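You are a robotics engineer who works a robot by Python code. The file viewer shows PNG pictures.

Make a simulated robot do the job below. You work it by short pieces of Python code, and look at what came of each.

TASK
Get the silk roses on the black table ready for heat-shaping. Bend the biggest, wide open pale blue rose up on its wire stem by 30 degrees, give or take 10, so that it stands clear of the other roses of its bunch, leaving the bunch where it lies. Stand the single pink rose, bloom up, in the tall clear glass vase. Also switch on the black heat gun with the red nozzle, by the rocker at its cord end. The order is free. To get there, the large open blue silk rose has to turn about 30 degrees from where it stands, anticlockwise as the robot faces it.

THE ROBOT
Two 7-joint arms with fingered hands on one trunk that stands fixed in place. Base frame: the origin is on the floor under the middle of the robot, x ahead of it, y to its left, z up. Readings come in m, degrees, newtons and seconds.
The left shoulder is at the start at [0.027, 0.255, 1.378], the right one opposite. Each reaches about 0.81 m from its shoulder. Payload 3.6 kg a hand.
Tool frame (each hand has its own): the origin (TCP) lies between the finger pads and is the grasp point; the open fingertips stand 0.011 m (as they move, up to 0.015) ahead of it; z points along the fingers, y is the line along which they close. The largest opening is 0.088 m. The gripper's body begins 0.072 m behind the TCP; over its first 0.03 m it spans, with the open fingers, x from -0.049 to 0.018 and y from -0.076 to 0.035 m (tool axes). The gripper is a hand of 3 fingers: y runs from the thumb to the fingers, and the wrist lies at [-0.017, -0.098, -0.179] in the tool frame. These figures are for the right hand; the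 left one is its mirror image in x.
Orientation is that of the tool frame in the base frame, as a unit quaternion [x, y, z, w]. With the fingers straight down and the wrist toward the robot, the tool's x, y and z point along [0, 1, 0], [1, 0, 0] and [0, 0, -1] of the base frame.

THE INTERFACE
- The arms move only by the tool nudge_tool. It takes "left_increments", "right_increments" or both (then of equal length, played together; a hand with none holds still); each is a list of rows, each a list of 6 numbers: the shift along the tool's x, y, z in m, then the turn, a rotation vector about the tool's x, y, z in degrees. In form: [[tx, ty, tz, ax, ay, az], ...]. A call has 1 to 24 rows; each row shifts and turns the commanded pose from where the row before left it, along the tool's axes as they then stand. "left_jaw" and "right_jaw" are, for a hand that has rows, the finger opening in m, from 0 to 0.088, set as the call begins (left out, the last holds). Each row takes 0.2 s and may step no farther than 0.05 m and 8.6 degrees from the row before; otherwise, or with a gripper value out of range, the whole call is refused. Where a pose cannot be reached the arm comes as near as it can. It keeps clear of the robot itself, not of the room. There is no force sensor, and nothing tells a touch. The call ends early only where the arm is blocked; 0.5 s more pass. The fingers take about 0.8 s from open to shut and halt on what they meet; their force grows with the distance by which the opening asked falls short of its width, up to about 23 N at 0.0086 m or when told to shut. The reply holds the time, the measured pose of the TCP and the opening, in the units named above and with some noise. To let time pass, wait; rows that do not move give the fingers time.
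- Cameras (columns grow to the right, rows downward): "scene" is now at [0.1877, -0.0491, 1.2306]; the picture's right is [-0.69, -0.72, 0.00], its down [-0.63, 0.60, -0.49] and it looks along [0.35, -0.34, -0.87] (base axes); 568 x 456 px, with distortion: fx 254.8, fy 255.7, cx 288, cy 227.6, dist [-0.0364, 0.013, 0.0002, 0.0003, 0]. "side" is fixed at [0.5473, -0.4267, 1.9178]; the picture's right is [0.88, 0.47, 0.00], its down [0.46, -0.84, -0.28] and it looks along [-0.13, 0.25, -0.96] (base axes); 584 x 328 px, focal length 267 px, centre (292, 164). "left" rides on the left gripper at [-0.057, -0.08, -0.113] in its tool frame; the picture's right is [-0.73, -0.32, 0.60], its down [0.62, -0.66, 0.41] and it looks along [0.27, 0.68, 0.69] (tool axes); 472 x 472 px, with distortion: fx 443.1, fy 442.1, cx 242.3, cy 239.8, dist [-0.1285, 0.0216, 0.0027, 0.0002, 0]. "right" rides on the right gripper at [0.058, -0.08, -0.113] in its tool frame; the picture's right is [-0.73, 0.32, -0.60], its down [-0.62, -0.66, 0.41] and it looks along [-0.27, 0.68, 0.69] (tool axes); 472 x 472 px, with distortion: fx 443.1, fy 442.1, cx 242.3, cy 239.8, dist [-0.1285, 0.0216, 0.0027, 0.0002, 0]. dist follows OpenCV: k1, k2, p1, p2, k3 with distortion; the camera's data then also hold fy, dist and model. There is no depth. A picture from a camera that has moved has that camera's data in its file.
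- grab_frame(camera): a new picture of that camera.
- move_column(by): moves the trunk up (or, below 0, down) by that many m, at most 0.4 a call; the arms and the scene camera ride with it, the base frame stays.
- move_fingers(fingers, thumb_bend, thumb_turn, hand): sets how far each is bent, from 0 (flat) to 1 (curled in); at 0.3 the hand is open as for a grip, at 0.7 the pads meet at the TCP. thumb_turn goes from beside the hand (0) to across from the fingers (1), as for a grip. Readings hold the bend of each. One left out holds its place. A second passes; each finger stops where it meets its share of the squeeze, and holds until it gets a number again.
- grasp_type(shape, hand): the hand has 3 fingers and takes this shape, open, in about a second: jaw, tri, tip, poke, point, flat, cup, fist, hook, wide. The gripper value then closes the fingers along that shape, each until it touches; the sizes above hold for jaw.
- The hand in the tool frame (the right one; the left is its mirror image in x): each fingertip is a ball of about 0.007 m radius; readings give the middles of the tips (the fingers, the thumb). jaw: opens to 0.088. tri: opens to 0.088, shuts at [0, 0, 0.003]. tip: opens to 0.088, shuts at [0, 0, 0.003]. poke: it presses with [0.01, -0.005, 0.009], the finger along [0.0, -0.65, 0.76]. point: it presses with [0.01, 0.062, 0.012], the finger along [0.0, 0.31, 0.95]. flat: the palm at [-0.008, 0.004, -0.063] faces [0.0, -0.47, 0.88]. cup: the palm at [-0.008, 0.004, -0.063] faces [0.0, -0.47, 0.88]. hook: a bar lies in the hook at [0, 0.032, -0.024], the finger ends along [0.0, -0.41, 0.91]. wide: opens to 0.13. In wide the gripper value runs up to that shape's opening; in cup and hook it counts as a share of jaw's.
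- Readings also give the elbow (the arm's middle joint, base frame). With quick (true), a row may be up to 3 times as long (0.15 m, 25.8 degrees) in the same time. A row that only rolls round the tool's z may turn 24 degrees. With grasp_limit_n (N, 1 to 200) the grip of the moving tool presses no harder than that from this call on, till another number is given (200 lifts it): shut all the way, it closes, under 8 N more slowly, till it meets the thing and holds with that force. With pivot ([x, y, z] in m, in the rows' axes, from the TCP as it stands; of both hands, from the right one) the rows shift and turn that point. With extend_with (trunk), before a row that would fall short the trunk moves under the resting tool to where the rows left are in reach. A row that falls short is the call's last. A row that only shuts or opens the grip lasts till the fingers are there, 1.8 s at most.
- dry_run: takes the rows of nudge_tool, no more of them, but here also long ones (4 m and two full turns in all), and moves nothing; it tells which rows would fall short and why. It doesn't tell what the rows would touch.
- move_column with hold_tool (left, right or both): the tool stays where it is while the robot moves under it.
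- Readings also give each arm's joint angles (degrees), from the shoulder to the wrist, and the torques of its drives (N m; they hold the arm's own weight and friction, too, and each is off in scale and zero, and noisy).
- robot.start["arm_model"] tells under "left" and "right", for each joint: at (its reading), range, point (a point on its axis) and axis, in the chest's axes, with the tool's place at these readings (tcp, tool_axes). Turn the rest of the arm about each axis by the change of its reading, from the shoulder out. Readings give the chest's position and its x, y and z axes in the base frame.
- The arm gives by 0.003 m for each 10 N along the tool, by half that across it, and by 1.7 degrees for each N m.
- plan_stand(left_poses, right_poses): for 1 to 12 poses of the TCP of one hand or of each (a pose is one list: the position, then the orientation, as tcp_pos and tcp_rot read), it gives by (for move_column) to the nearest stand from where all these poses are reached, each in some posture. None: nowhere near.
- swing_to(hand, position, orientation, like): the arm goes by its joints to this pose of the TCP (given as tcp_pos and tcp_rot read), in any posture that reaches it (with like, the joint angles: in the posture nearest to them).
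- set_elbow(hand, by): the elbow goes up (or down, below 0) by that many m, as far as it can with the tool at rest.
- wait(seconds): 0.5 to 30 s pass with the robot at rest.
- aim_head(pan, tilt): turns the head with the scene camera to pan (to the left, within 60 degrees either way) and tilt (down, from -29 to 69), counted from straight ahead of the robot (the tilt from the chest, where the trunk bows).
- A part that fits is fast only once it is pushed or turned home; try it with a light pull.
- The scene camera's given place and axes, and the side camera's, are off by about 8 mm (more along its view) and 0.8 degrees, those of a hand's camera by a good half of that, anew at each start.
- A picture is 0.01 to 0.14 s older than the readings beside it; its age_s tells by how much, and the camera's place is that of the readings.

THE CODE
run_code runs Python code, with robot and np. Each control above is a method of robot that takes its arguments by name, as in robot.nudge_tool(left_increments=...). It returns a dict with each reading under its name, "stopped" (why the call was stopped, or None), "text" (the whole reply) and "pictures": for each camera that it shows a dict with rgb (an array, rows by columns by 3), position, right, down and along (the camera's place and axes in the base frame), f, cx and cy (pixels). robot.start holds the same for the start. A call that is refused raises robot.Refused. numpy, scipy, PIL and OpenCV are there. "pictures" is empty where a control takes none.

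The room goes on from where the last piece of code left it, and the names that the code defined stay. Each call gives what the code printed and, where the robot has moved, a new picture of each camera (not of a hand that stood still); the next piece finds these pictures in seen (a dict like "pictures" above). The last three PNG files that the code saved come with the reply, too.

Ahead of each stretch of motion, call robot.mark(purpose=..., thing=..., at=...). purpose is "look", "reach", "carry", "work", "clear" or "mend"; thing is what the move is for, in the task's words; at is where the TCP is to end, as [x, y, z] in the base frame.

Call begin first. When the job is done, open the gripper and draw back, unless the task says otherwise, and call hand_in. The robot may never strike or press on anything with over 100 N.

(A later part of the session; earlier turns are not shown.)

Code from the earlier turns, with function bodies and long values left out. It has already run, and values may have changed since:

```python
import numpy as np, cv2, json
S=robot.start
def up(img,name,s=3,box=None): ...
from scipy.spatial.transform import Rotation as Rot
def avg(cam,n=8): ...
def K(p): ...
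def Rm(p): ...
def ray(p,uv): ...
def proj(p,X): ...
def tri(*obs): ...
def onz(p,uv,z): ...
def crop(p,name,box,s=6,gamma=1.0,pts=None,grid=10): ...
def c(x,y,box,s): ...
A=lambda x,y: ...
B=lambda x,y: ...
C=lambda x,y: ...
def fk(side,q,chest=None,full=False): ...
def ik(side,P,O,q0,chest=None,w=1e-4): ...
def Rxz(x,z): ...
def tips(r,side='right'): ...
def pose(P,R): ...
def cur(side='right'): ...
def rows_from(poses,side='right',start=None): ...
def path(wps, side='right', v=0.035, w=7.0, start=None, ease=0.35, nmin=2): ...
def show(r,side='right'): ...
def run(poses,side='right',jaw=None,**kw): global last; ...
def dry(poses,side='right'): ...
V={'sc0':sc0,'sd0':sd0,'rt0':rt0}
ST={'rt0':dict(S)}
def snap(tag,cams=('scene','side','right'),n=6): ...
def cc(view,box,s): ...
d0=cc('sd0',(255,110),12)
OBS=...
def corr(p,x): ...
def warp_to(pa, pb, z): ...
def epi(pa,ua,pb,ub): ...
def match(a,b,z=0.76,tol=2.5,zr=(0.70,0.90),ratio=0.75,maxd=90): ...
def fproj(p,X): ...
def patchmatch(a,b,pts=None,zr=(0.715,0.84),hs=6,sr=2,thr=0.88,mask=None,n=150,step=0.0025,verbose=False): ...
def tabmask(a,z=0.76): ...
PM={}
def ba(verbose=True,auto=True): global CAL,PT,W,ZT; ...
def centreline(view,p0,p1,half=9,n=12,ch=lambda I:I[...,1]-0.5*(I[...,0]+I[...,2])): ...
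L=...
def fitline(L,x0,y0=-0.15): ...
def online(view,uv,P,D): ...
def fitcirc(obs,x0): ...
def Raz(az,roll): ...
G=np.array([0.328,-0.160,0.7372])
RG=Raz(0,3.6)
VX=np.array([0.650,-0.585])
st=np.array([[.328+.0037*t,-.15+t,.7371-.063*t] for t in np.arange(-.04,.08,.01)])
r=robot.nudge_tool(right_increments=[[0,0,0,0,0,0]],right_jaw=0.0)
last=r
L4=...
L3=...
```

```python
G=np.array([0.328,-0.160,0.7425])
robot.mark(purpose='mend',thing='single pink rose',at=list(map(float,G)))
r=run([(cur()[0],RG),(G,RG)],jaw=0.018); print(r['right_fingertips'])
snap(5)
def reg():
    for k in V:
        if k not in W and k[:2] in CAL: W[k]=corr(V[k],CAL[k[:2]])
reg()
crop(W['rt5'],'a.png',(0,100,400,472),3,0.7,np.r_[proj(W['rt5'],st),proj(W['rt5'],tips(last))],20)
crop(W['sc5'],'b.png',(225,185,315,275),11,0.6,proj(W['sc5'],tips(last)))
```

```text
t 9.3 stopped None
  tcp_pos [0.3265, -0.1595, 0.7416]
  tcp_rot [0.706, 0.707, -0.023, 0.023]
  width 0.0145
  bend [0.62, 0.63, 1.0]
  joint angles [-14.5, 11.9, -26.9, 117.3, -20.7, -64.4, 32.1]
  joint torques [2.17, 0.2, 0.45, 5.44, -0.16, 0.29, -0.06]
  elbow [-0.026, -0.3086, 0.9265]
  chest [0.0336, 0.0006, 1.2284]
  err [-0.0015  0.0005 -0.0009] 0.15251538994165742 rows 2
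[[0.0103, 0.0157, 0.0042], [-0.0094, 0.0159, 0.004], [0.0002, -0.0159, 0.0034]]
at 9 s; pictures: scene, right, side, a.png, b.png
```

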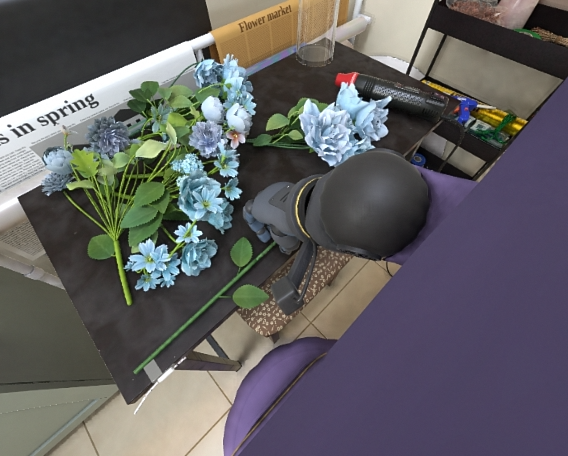

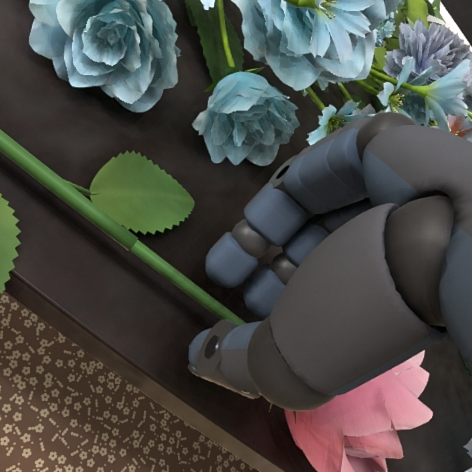

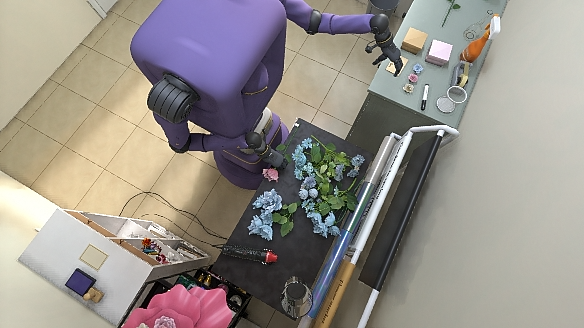

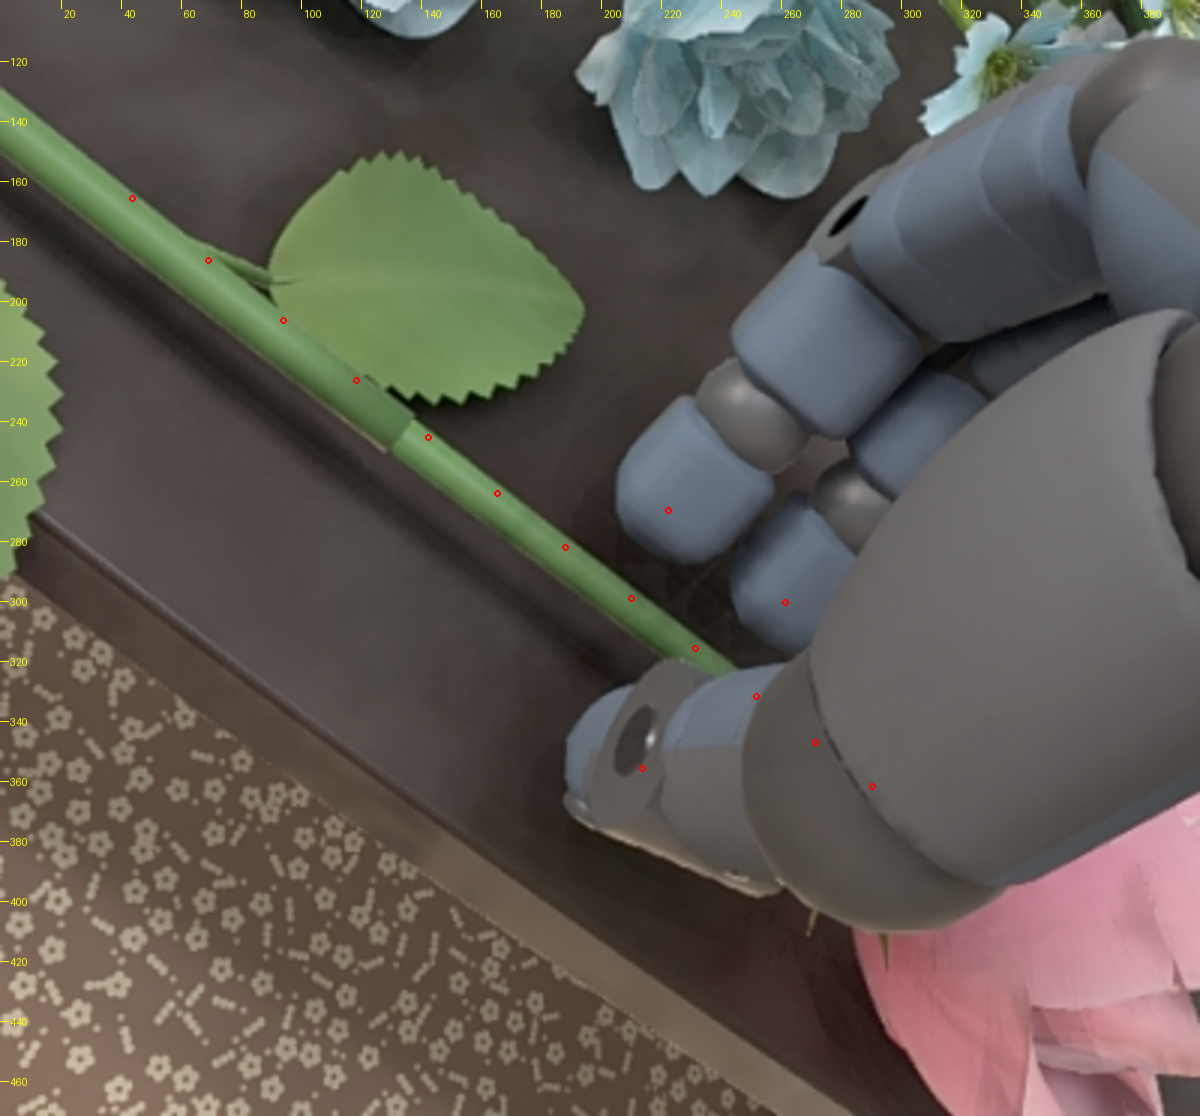

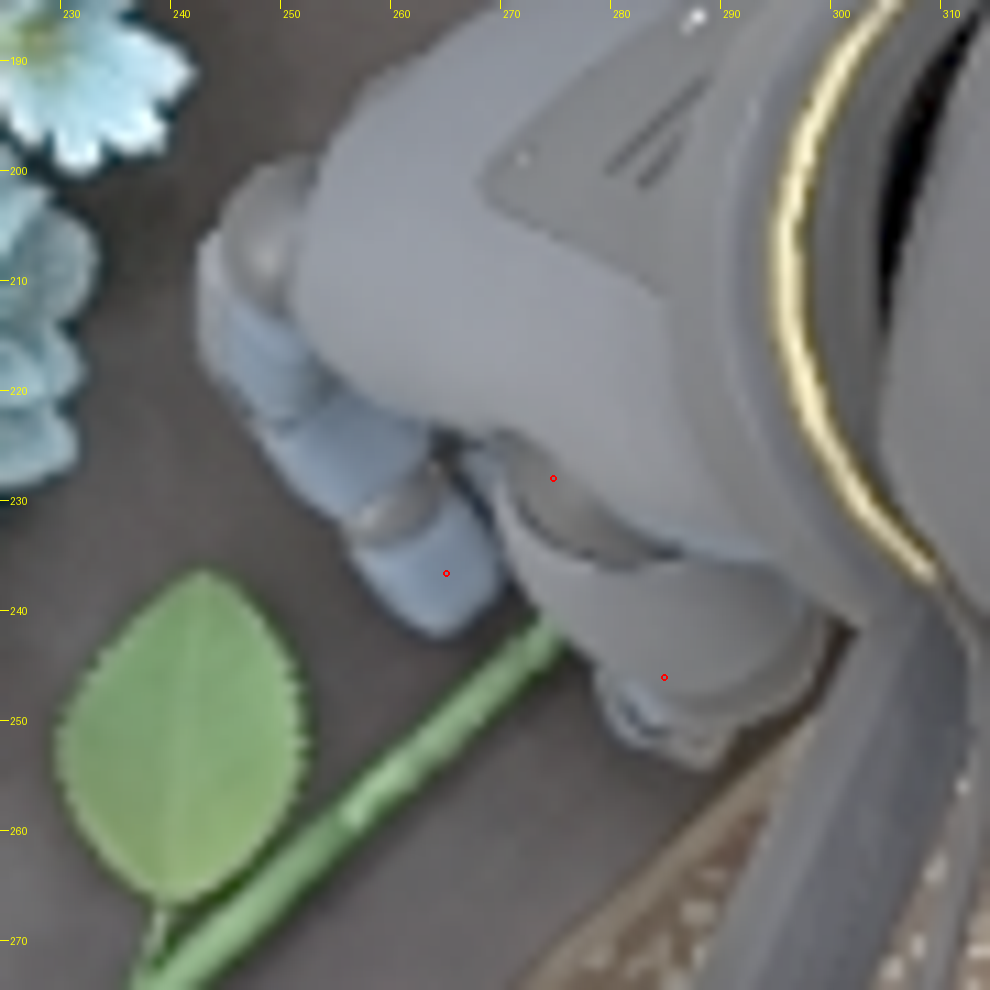

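```python
for a,b in [('rt3','rt2'),('rt3','sc3'),('rt5','rt2'),('rt3','rt1')]:
    m=tabmask(a); 
    if a=='rt5': m[140:]=0
    PM[a,b]=patchmatch(a,b,mask=m,n=90); print(a,b,len(PM[a,b]),np.median([m[3] for m in PM[a,b]]) if PM[a,b] else None)
r3=cc('rt3',(0,100),3); s3=cc('sc3',(225,185),11)
OBS['colour']+= [r3(469,428),s3(372,772)]
OBS['leaf1tip']+=[r3(641,318),s3(228,527)]
OBS['leaf1base']+=[r3(337,283),s3(186,853)]
OBS['pet']+=[r3(590,60)]
OBS['d3']+=[r3(1020,52)]
ba()
L3={'rt3':centreline('rt3',(165,252),(255,322),14),'sc3':centreline('sc3',(260,253),(272,243),5),**{k:L[k] for k in ('rt1','rt2','sd0')}}
print(fitline(L3,[.33,.74,0,0],-0.16))
crop(W['rt0'],'a.png',(225,160,345,270),9,0.55,proj(W['rt0'],tips(S)))
crop(W['rt5'],'b.png',(180,205,310,385),7,0.55,proj(W['rt5'],tips(last)))
```

```text
rt3 rt2 9 0.5132601699135838
rt3 sc3 9 0.8972039087123731
rt5 rt2 5 0.9654817758001768
rt3 rt1 3 0.21989010950859605
table 0.7216349875508606 +- 0.002323007203028829 median 0.11437519409940121
sc [0.0065 0.0032 0.0033] [0.2415 0.3217 0.1952] +- [0.0014 0.0012 0.002 ] [0.1731 0.1907 0.1693]
sd [ 0.0013  0.0021 -0.0006] [-0.3478 -0.0374 -0.0067] +- [0.0041 0.0044 0.0044] [0.2277 0.2141 0.2411]
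rt [-0.0001  0.0029 -0.0071] [-0.137   0.3511 -0.0474] +- [0.0007 0.0007 0.002 ] [0.1756 0.1414 0.1461]
leaf1tip [ 0.3753 -0.1367  0.7212] [0.3, 0.2, 0.2, 0.5, 0.8, 2.3, 0.5]
leaf1base [ 0.3413 -0.1017  0.7235] [1.0, 0.6, 0.5, 0.7, 0.6, 0.5]
colour [ 0.3282 -0.1225  0.7357] [0.3, 0.6, 1.3, 0.8]
leaf1j [ 0.3276 -0.0883  0.7384] [0.2, 1.0, 0.6]
dA [ 0.3968 -0.1056  0.8085] [0.6, 0.4, 0.5, 0.2, 0.4]
dB [ 0.393  -0.0674  0.782 ] [0.6, 0.2, 1.0, 0.2]
dC [ 0.4081 -0.0116  0.7665] [1.9, 0.6, 0.4, 0.3]
pet [ 0.39   -0.107   0.7358] [0.8, 0.4, 0.2, 0.4, 1.0]
pf [ 0.486  -0.2177  0.7904] [1.2, 0.3, 0.3, 0.5]
d2 [ 0.4435 -0.167   0.7947] [1.8, 0.3, 2.3]
d3 [ 0.4292 -0.1539  0.7656] [0.5, 0.6, 2.6, 0.1]
calyx [ 0.3309 -0.1906  0.7283] [0.3, 0.4]
T_sp1 [ 0.4906 -0.2388  0.7216] [0.1, 0.1]
T_sp2 [ 0.62   -0.366   0.7216] [0.1, 0.0]
dleaf [ 0.5042 -0.2614  0.7333] [0.2, 0.4, 0.6]
T_nl [0.297  0.1013 0.7216] [0.1, 0.1, 0.5]
stemend [0.328  0.0741 0.7235] [0.0, 0.0, 0.1]
gend [0.3956 0.0444 0.7295] [0.2, 0.5, 0.3]
T_sp3 [0.3155 0.0854 0.7217] [0.1, 0.2]
T_tape [0.3184 0.057  0.7216] [0.1, 0.1]
leaf2tip [ 0.2814 -0.1015  0.7192] [0.1, 0.3, 0.3]
T_fl [0.7014 0.1016 0.7216] [0.1, 0.3, 0.1]
T_fr [ 0.7048 -0.6898  0.7216] [0.1, 0.2]
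nozzle [ 0.5242 -0.516   0.7464] [0.1, 0.2]
rim [ 0.6548 -0.5917  0.9406] [0.1, 0.2]
cord [ 0.3016 -0.5917  0.738 ] [0.5, 0.5, 0.6]
r2tip [ 0.3337 -0.3173  0.7349] [0.0, 0.0]
B1 [ 0.4279 -0.3003  0.8181] [0.4, 0.6]
B2 [ 0.444  -0.3394  0.8196] [0.1, 0.1]
Bc [ 0.3723 -0.3239  0.8052] [0.2, 0.2]
[array([-1.6,  0.2]), array([-2.2,  1. ]), array([-0.1, -1. ]), array([ 1. , -1.7])]
(array([ 0.3284,  0.7372, -0.0043, -0.0397]), array([ 0. , -0. , -0.1, -0.1,  0. ,  0.1, -0.1,  0. , -0. , -0.1, -0. , -0. , -0. ,  0. ,  0. , -0. , -0.1, -0. , -0. ,  0. ,  0.1, -0. , -0.1,
       -0. , -0.1, -0.2, -0.1, -0.1, -0. ,  0. , -0. , -0. , -0.1,  0. , -0. , -0.1,  0.2,  0.1,  0.1,  0.2,  0.1,  0.1,  0.2,  0.1,  0. ,  0.1,
        0.1,  0. , -0.8, -0.2, -0. , -0.1, -0.1, -0.2, -0.1, -0.1, -0.1, -0. ,  0. , -0.1]))
at 9 s; pictures: a.png, b.png
```

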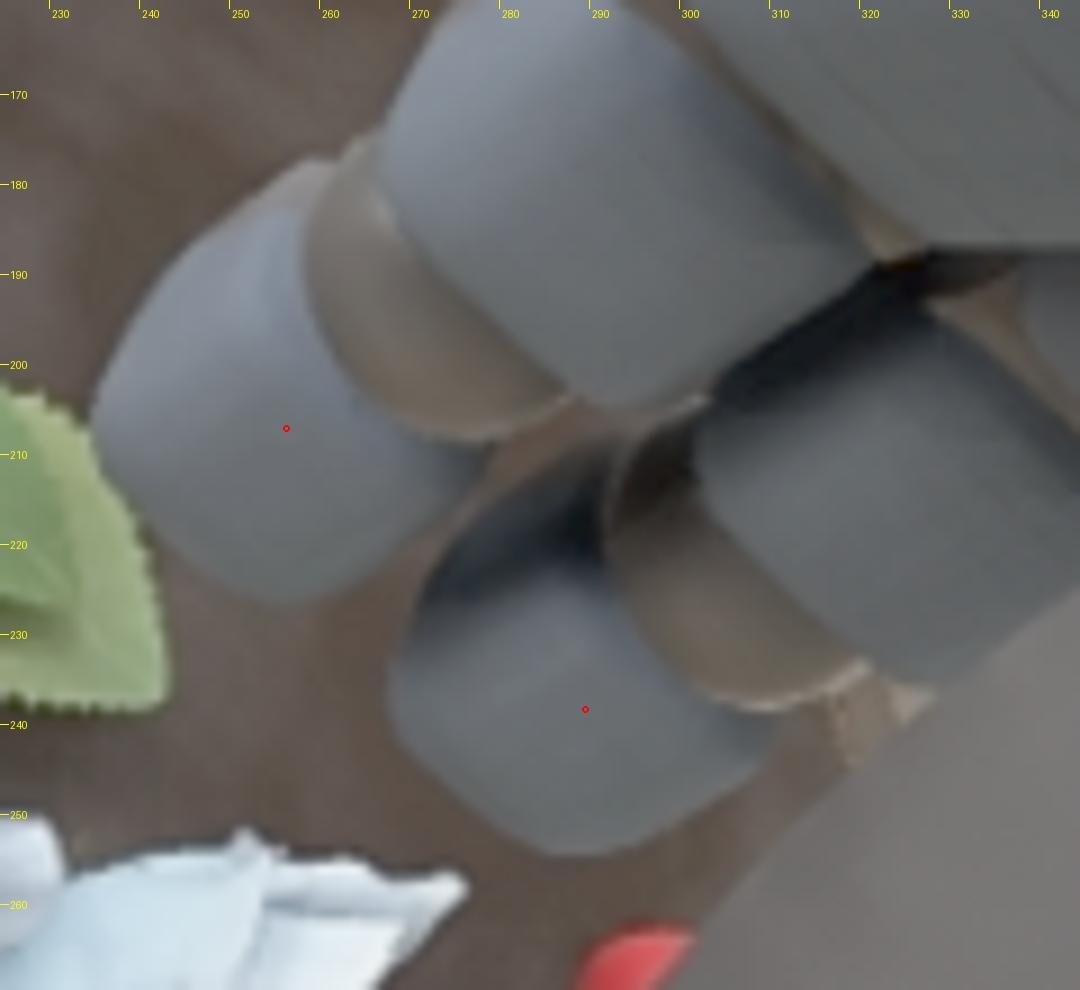

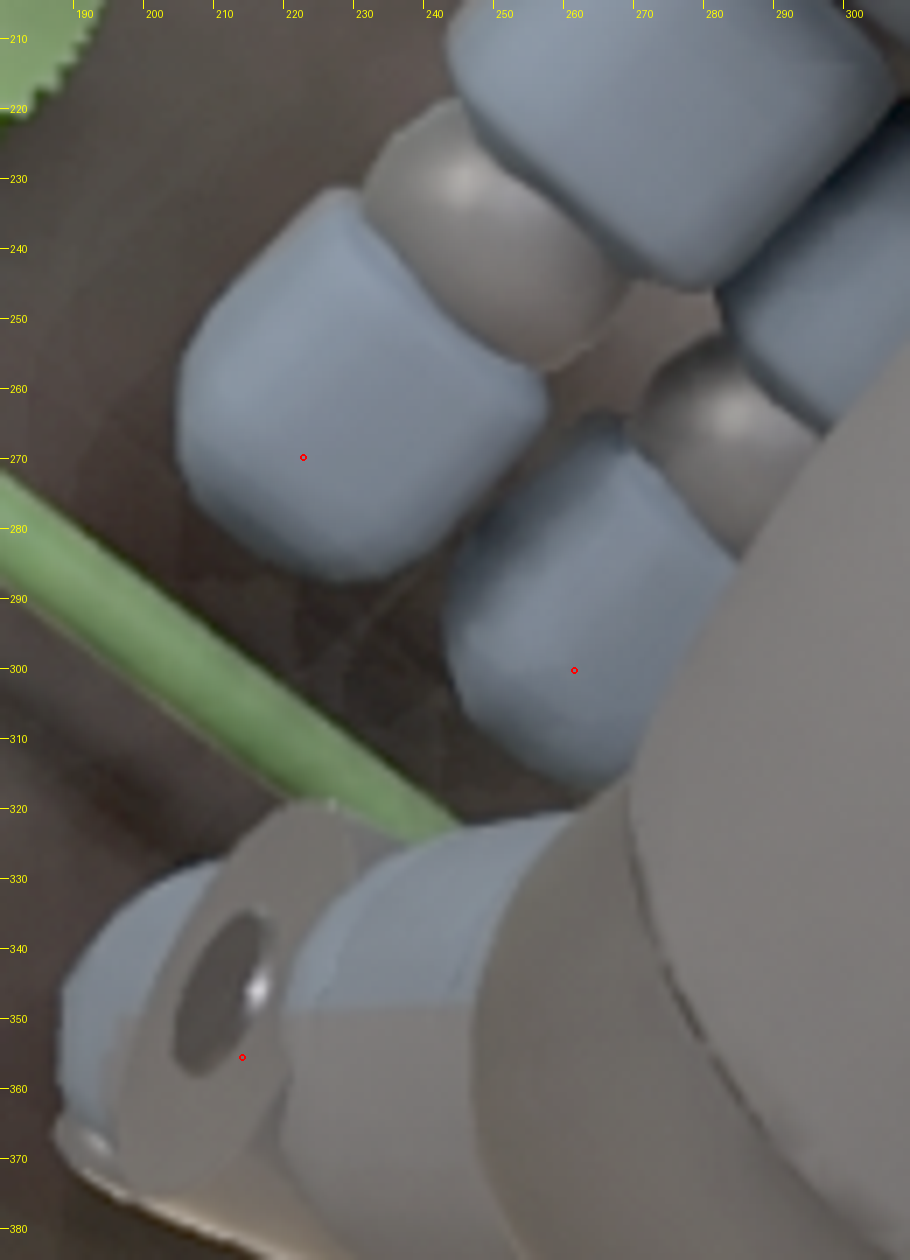

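```python
r=robot.nudge_tool(right_increments=[[0,0,0,0,0,0]],right_jaw=0.001,grasp_limit_n=6); last=r; show(r); print(r['right_fingertips'])
snap(6);reg()
crop(W['rt6'],'a.png',(0,100,400,472),3,0.7,np.r_[proj(W['rt6'],st),proj(W['rt6'],tips(last))],20)
crop(W['sc6'],'b.png',(225,185,315,275),11,0.6,proj(W['sc6'],tips(last)))
```

```text
t 10.5 stopped None
  tcp_pos [0.3265, -0.1598, 0.7417]
  tcp_rot [0.706, 0.707, -0.023, 0.023]
  width 0.0005
  bend [0.7, 0.7, 1.0]
  joint angles [-14.5, 12.0, -26.8, 117.3, -20.7, -64.5, 32.1]
  joint torques [1.47, -0.14, 0.25, 5.37, -0.2, 0.27, -0.03]
  elbow [-0.0239, -0.3079, 0.9271]
  chest [0.0336, 0.0006, 1.2284]
[[0.0102, 0.0062, 0.0033], [-0.0099, 0.0071, 0.0032], [-0.0003, -0.0088, 0.002]]
at 11 s; pictures: scene, right, side, a.png, b.png
```

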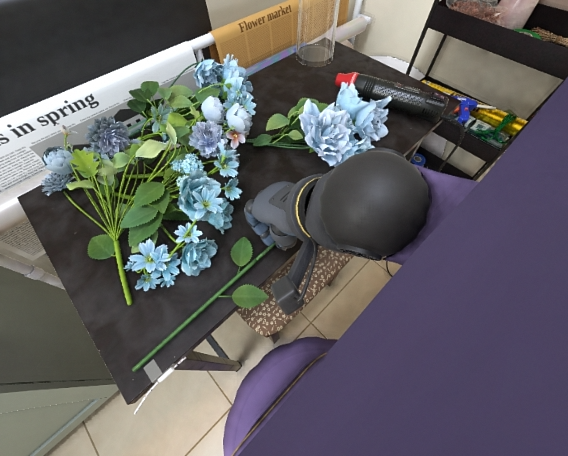

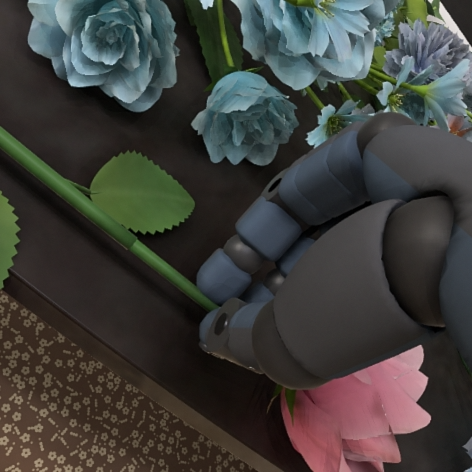

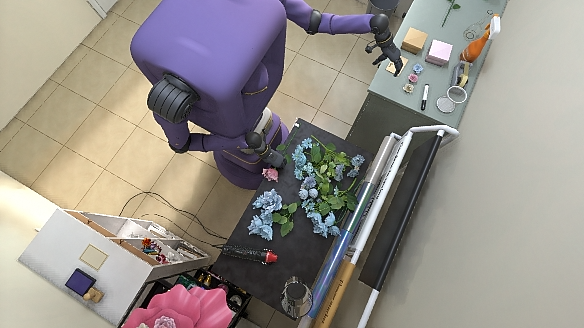

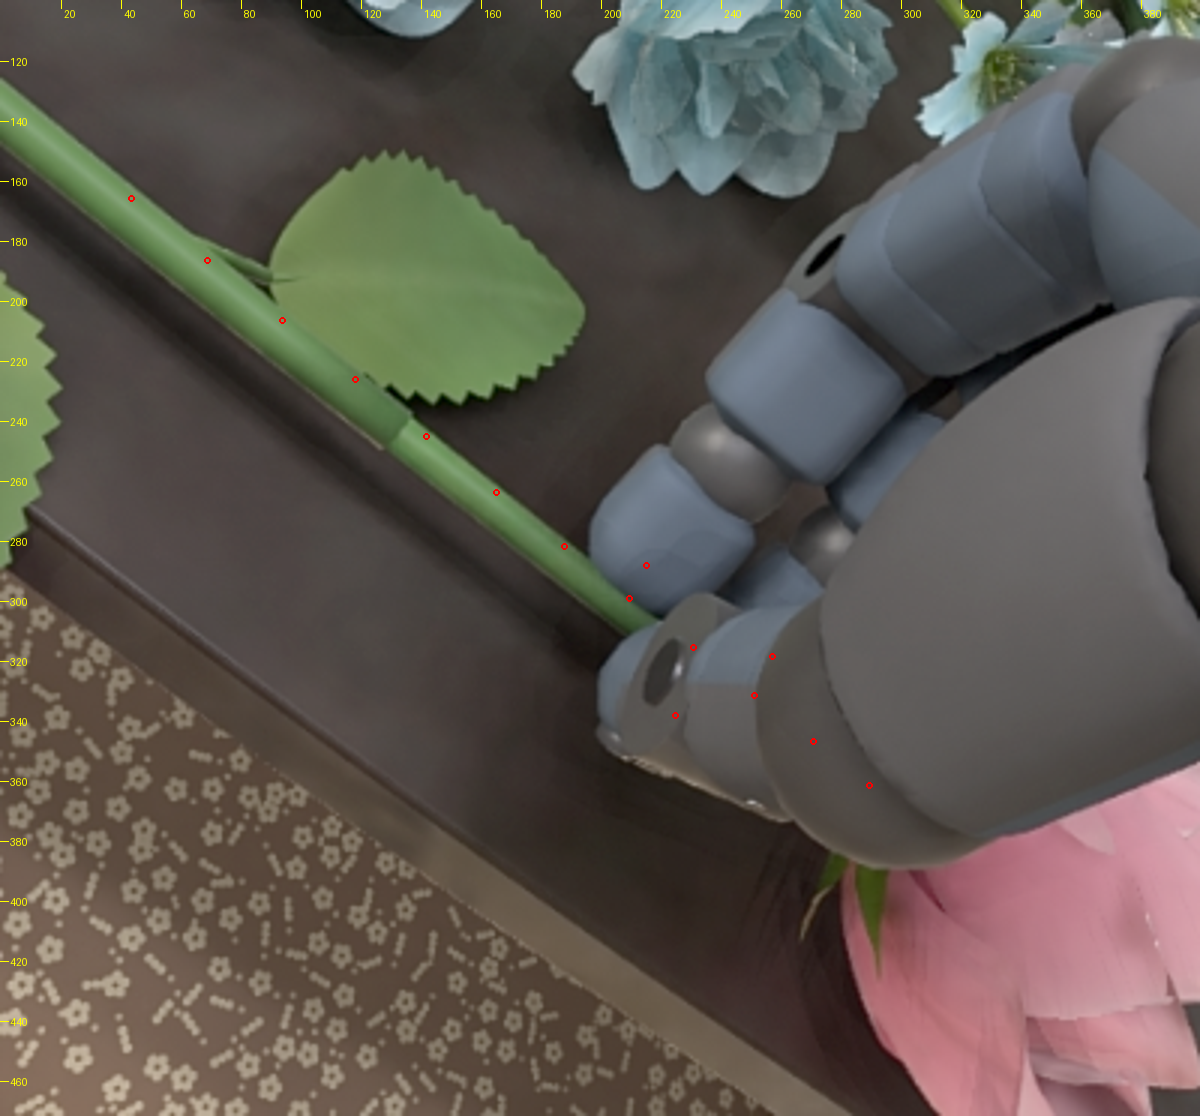

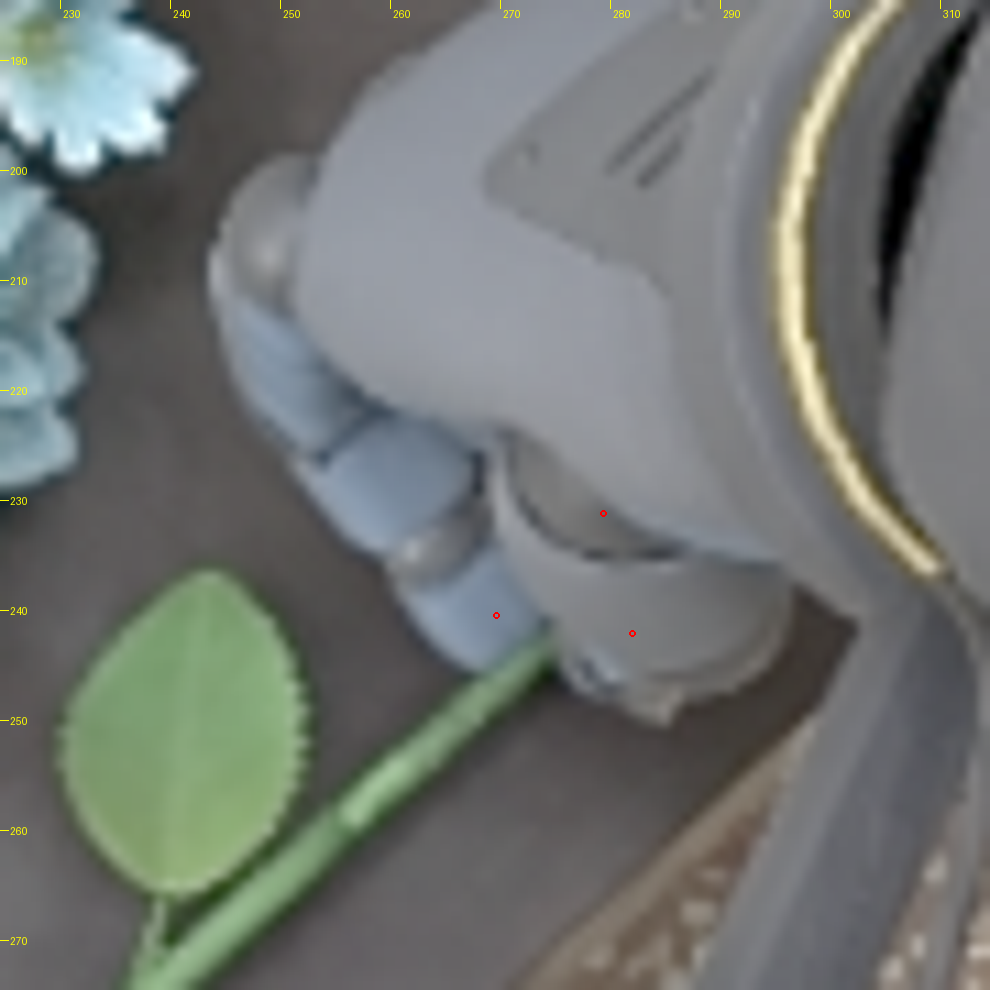

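```python
robot.mark(purpose='carry',thing='single pink rose',at=[0.650,-0.585,0.975])
r=run(path([([0.329,-0.165,0.775],RG),([0.335,-0.185,0.84],Raz(0,8))],v=0.025,ease=.5)); print(r['right_fingertips'])
snap(7);reg()
crop(W['rt7'],'a.png',(0,100,400,472),3,0.7,None,20)
```

```text
t 11.9 stopped None
  tcp_pos [0.3357, -0.1858, 0.8404]
  tcp_rot [0.707, 0.704, -0.051, 0.051]
  width 0.0
  bend [0.7, 0.7, 1.0]
  joint angles [-9.9, 12.8, -25.6, 134.6, -18.6, -85.7, 23.1]
  joint torques [2.18, -0.36, 0.56, 4.86, -0.34, 0.34, 0.04]
  elbow [-0.0004, -0.3127, 0.9221]
  chest [0.0336, -0.0003, 1.2267]
  err [ 0.0007 -0.0008  0.0004] 0.3627624878436004 rows 5
[[0.0109, 0.0077, 0.004], [-0.0098, 0.0075, 0.0033], [0.0011, -0.0077, 0.003]]
at 12 s; pictures: scene, right, side, a.png
```

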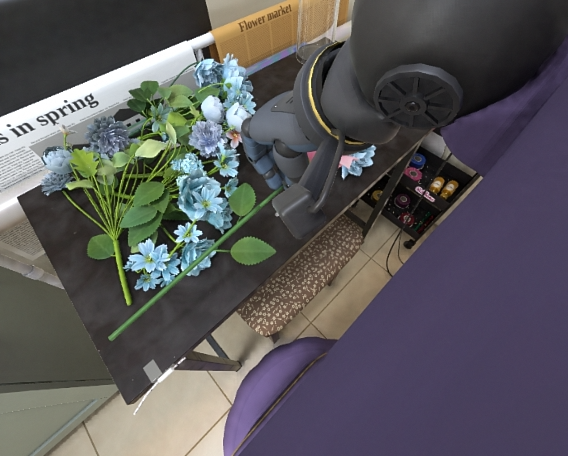

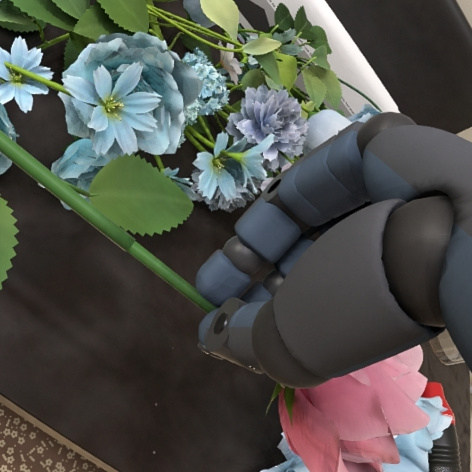

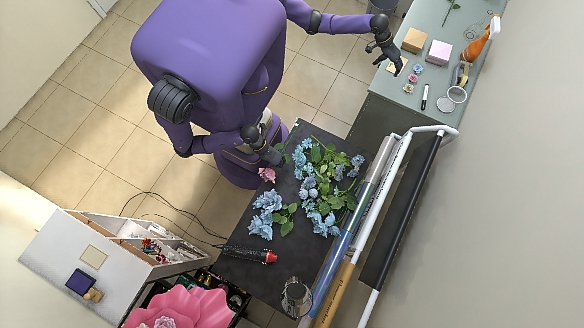

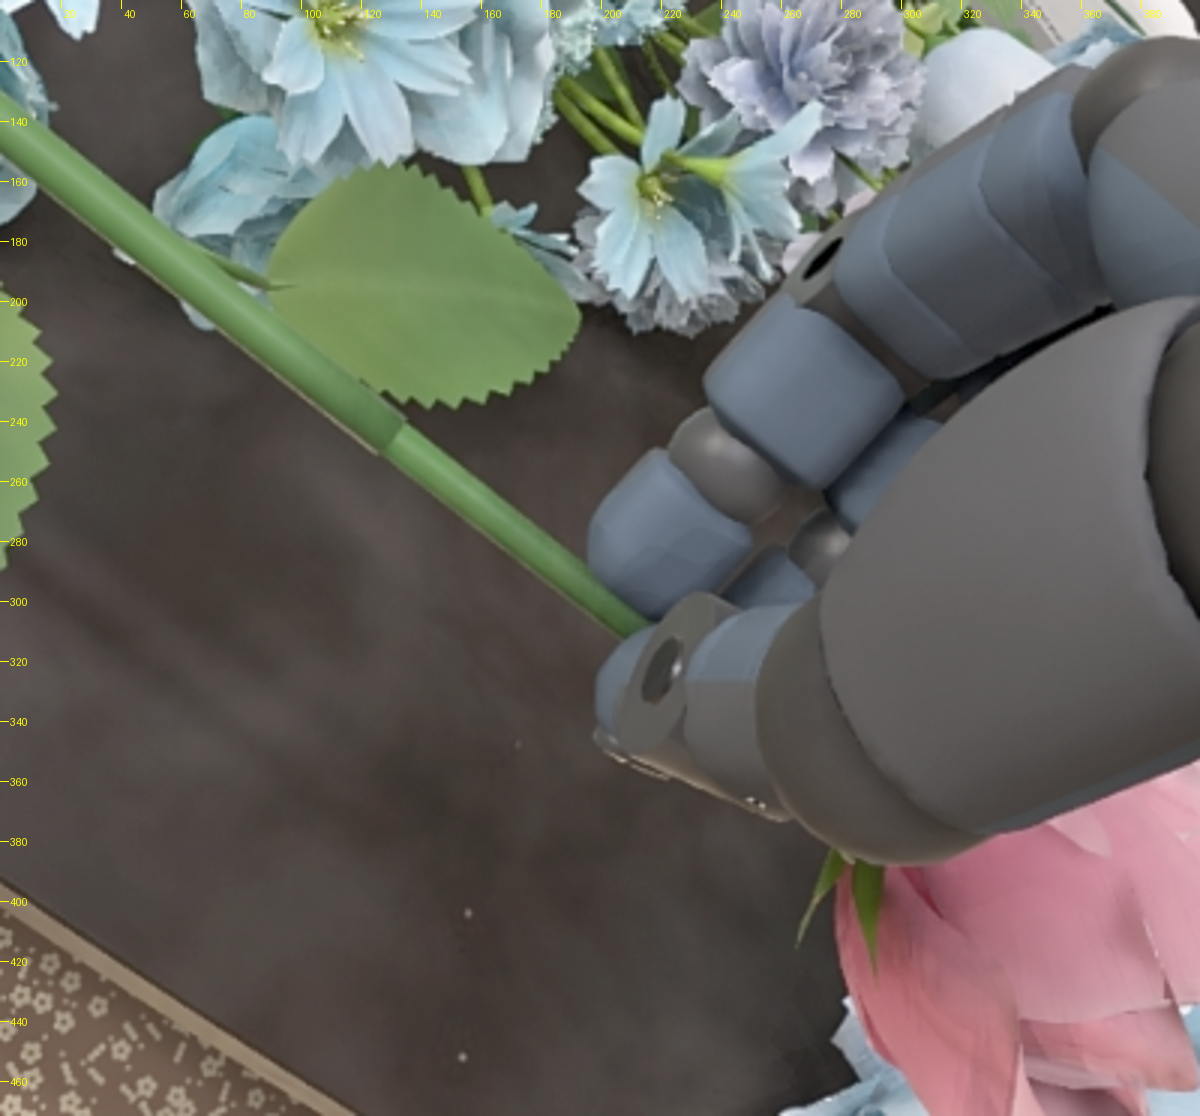

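```python
RV=Raz(35,90)
ps=path([([0.37,-0.25,0.95],Raz(3,25)),([0.48,-0.42,1.13],Raz(17,60)),([0.60,-0.54,1.212],Raz(30,83)),([*VX,1.215],RV)],v=0.04,w=6.5,ease=.5)
for p,R in ps: print(p,p+0.24*R[:,0])
t=robot.dry_run(right_increments=rows_from(ps))['text']; print(t)
if t.startswith('every row'):
    r=run(ps); print(r['right_fingertips'])
    snap(8);reg()
```

```text
[ 0.3407 -0.196   0.8604] [0.3395 0.0395 0.814 ]
[ 0.3476 -0.2093  0.8852] [0.3436 0.0227 0.8239]
[ 0.3565 -0.2259  0.9136] [0.3493 0.0008 0.835 ]
[ 0.3675 -0.2457  0.9439] [ 0.3569 -0.0267  0.8464]
[ 0.3809 -0.269   0.9753] [ 0.3647 -0.0605  0.8576]
[ 0.3966 -0.2959  1.008 ] [ 0.3747 -0.1008  0.8698]
[ 0.4144 -0.3254  1.0409] [ 0.3876 -0.1468  0.8829]
[ 0.4344 -0.3567  1.0729] [ 0.4036 -0.1972  0.8962]
[ 0.4562 -0.3884  1.1027] [ 0.4226 -0.2502  0.9094]
[ 0.4794 -0.4193  1.1294] [ 0.4443 -0.3039  0.9219]
[ 0.505  -0.4488  1.1551] [ 0.4726 -0.3549  0.9366]
[ 0.5329 -0.477   1.1796] [ 0.5045 -0.4043  0.9526]
[ 0.5611 -0.5037  1.1986] [ 0.5377 -0.4511  0.9656]
[ 0.5876 -0.5283  1.2097] [ 0.57   -0.4944  0.9727]
[ 0.6114 -0.5506  1.2131] [ 0.6    -0.5313  0.9741]
[ 0.6327 -0.5697  1.2146] [ 0.6275 -0.5613  0.9748]
[ 0.65  -0.585  1.215] [ 0.65  -0.585  0.975]
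every row is in reach
right fingertips at the last pose, as now bent (base frame): [[0.659, -0.583, 1.205], [0.659, -0.584, 1.225], [0.646, -0.591, 1.215]]
t 16.5 stopped None
  tcp_pos [0.6529, -0.5829, 1.2141]
  tcp_rot [0.327, 0.628, -0.327, 0.626]
  width 0.0
  bend [0.7, 0.7, 1.0]
  joint angles [47.2, 49.1, -9.8, 86.3, 14.8, -38.9, -59.3]
  joint torques [12.26, 7.07, 4.57, 3.54, -0.19, 0.6, -0.01]
  elbow [0.2152, -0.4871, 1.0942]
  chest [0.035, -0.0008, 1.2275]
  err [ 0.0029  0.0021 -0.0009] 0.1838699205166579 rows 17
[[0.0101, 0.0062, 0.003], [-0.0107, 0.0064, 0.0031], [0.0003, -0.0082, 0.0017]]
at 17 s; pictures: scene, right, side
```

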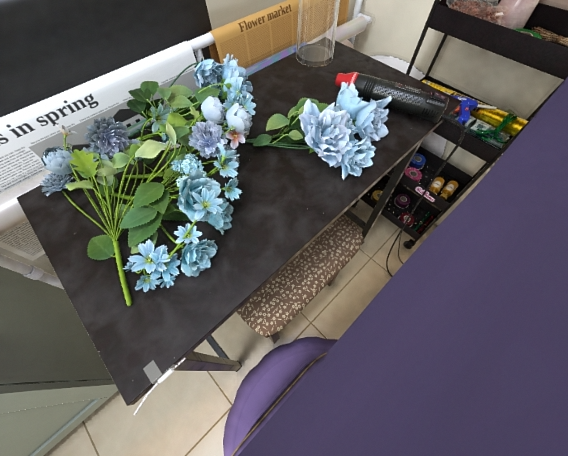

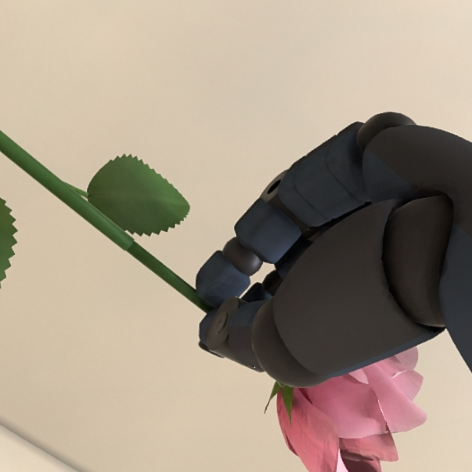

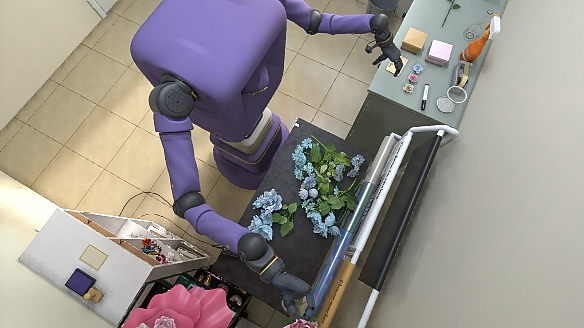

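```python
PV=np.r_[VX,0]+0.004*RV[:,1]-0.006*RV[:,2]
print(PV)
r=run(path([(PV+[0,0,1.045],RV)],v=0.03,ease=.6))
snap(9);reg()
P,R=cur()
th=np.linspace(0,2*np.pi,24); rimp=np.c_[VX[0]+.053*np.cos(th),VX[1]+.053*np.sin(th),np.full(24,.9425)]
stem=np.array([P+R@[t,0,0.005] for t in (0.15,0.18,0.21,0.24)])
crop(W['sc9'],'a.png',(270,0,370,90),10,0.8,proj(W['sc9'],stem))
crop(W['sd9'],'b.png',(255,262,335,328),13,0.7,proj(W['sd9'],rimp))
```

```text
[ 0.6498 -0.5778  0.    ]
t 18.7 stopped None
  tcp_pos [0.6487, -0.5798, 1.048]
  tcp_rot [0.326, 0.626, -0.328, 0.628]
  width 0.0
  bend [0.7, 0.7, 1.0]
  joint angles [29.6, 36.9, -1.0, 78.8, -4.4, -19.0, -52.4]
  joint torques [12.12, 7.62, 3.29, 4.75, -0.09, 0.53, -0.01]
  elbow [0.1831, -0.4403, 1.0145]
  chest [0.0348, -0.0006, 1.2276]
  err [-0.0011 -0.002   0.003 ] 0.24508660167985072 rows 6
at 19 s; pictures: scene, right, side, a.png, b.png
```

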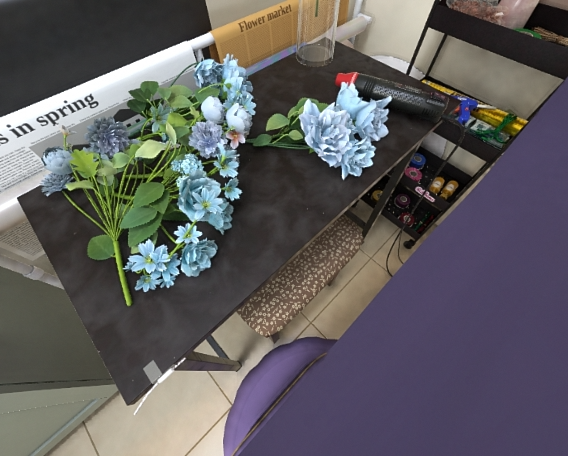

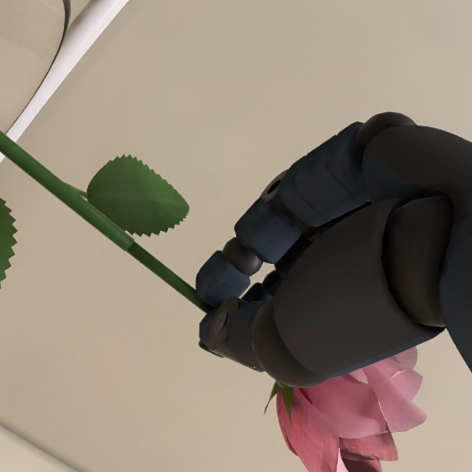

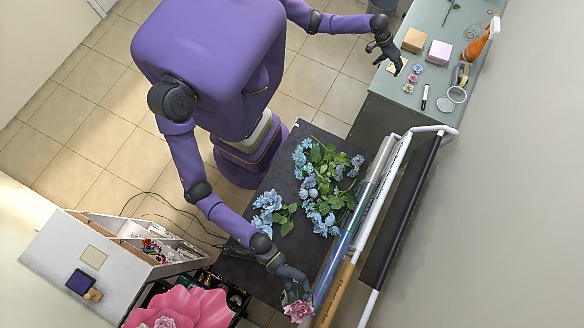

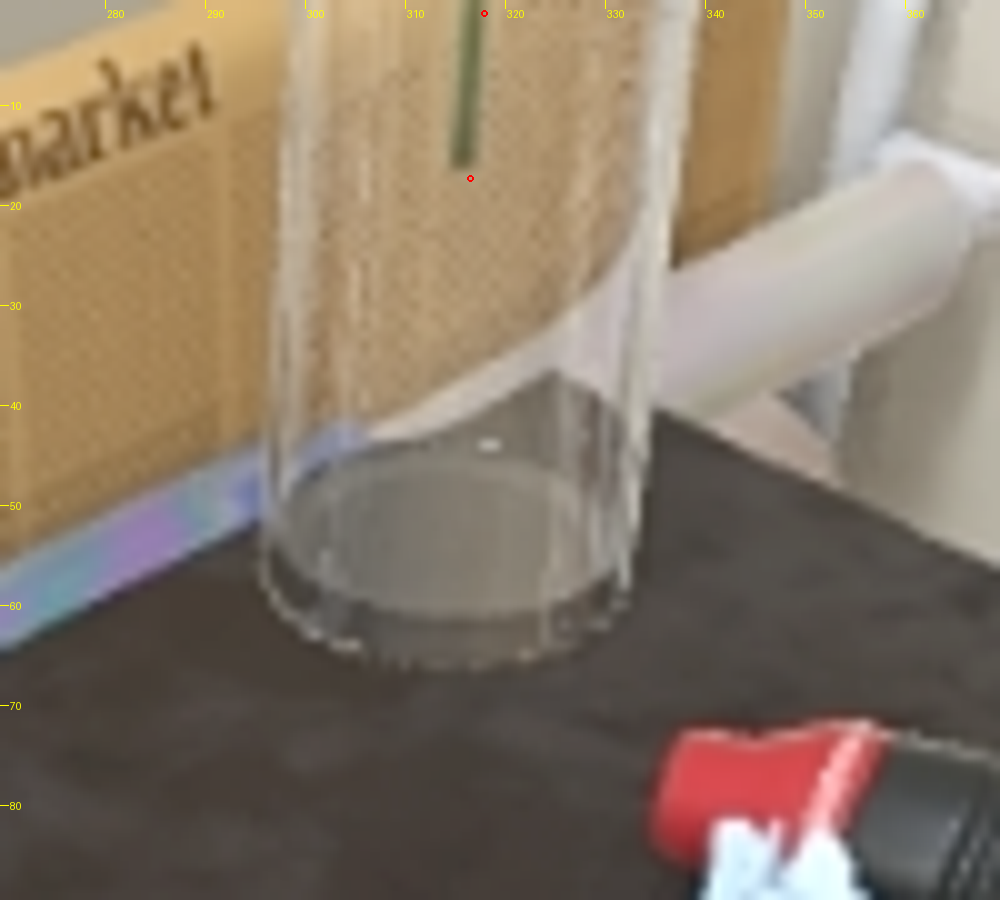

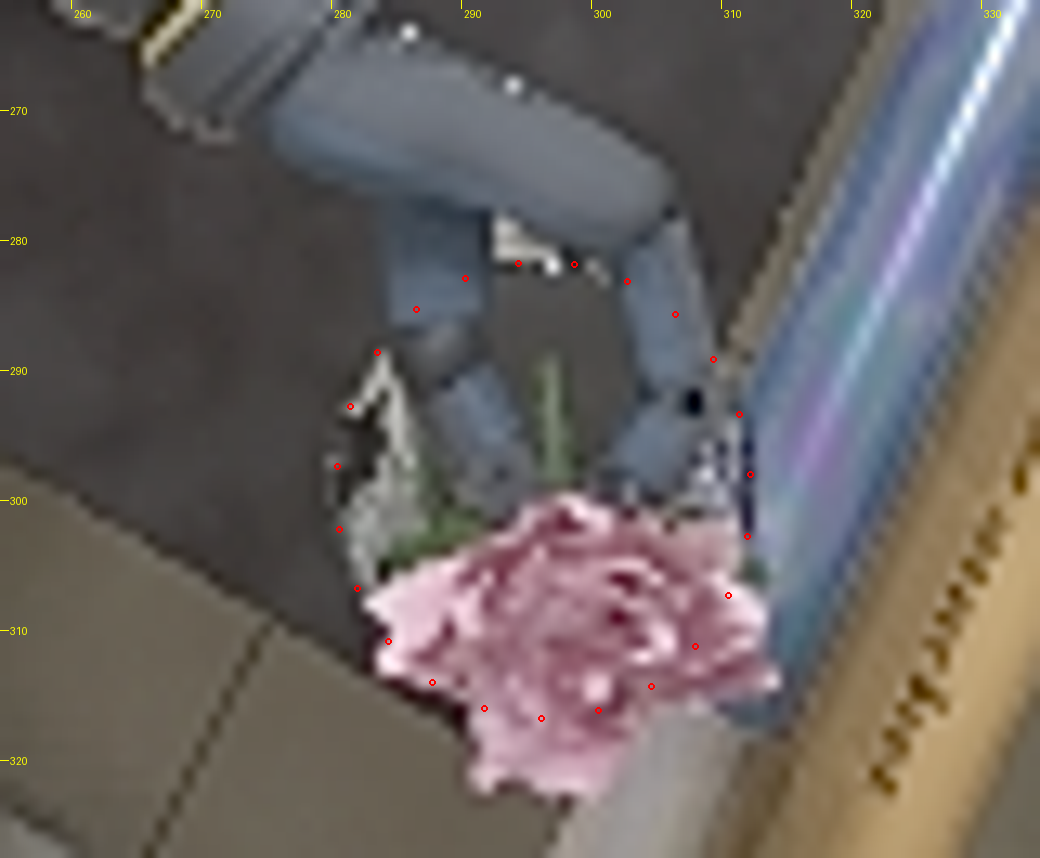

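```python
print('tip',tri((W['sc9'],c(462,168,(270,0),10)),(W['sd9'],c(551,358,(255,262),13))))
RV2=RV@Rot.from_euler('y',4,degrees=True).as_matrix()
PV2=np.r_[VX,0.973]+0.002*RV[:,1]+0.005*RV[:,2]
print(PV2,PV2+0.237*RV2[:,0],RV2[:,2])
r=run(path([(PV2,RV2)],v=0.02,ease=.7))
snap(10);reg()
P,R=cur()
stem=np.array([P+R@[t,0,0.005] for t in (0.15,0.18,0.21,0.237)])
crop(W['sc10'],'a.png',(270,0,370,90),10,0.8,proj(W['sc10'],stem))
crop(W['rt10'],'b.png',(0,0,472,472),2,0.7,proj(W['rt10'],rimp),20)
```

```text
tip (array([ 0.6482, -0.5755,  0.8133]), array([0.0012, 0.0012]))
[ 0.6545 -0.5879  0.973 ] [ 0.645  -0.5744  0.7366] [ 0.5722 -0.8172 -0.0698]
t 19.9 stopped None
  tcp_pos [0.656, -0.5873, 0.9719]
  tcp_rot [0.339, 0.649, -0.31, 0.607]
  width 0.0
  bend [0.71, 0.7, 1.0]
  joint angles [30.3, 33.1, -0.9, 66.2, -5.8, -9.5, -51.3]
  joint torques [11.99, 6.19, 2.39, 4.74, -0.02, 0.53, -0.03]
  elbow [0.1901, -0.4268, 1.0025]
  chest [0.0346, -0.0006, 1.2276]
  err [ 0.0015  0.0006 -0.0011] 0.6277715897438602 rows 4
at 20 s; pictures: scene, right, side, a.png, b.png
```

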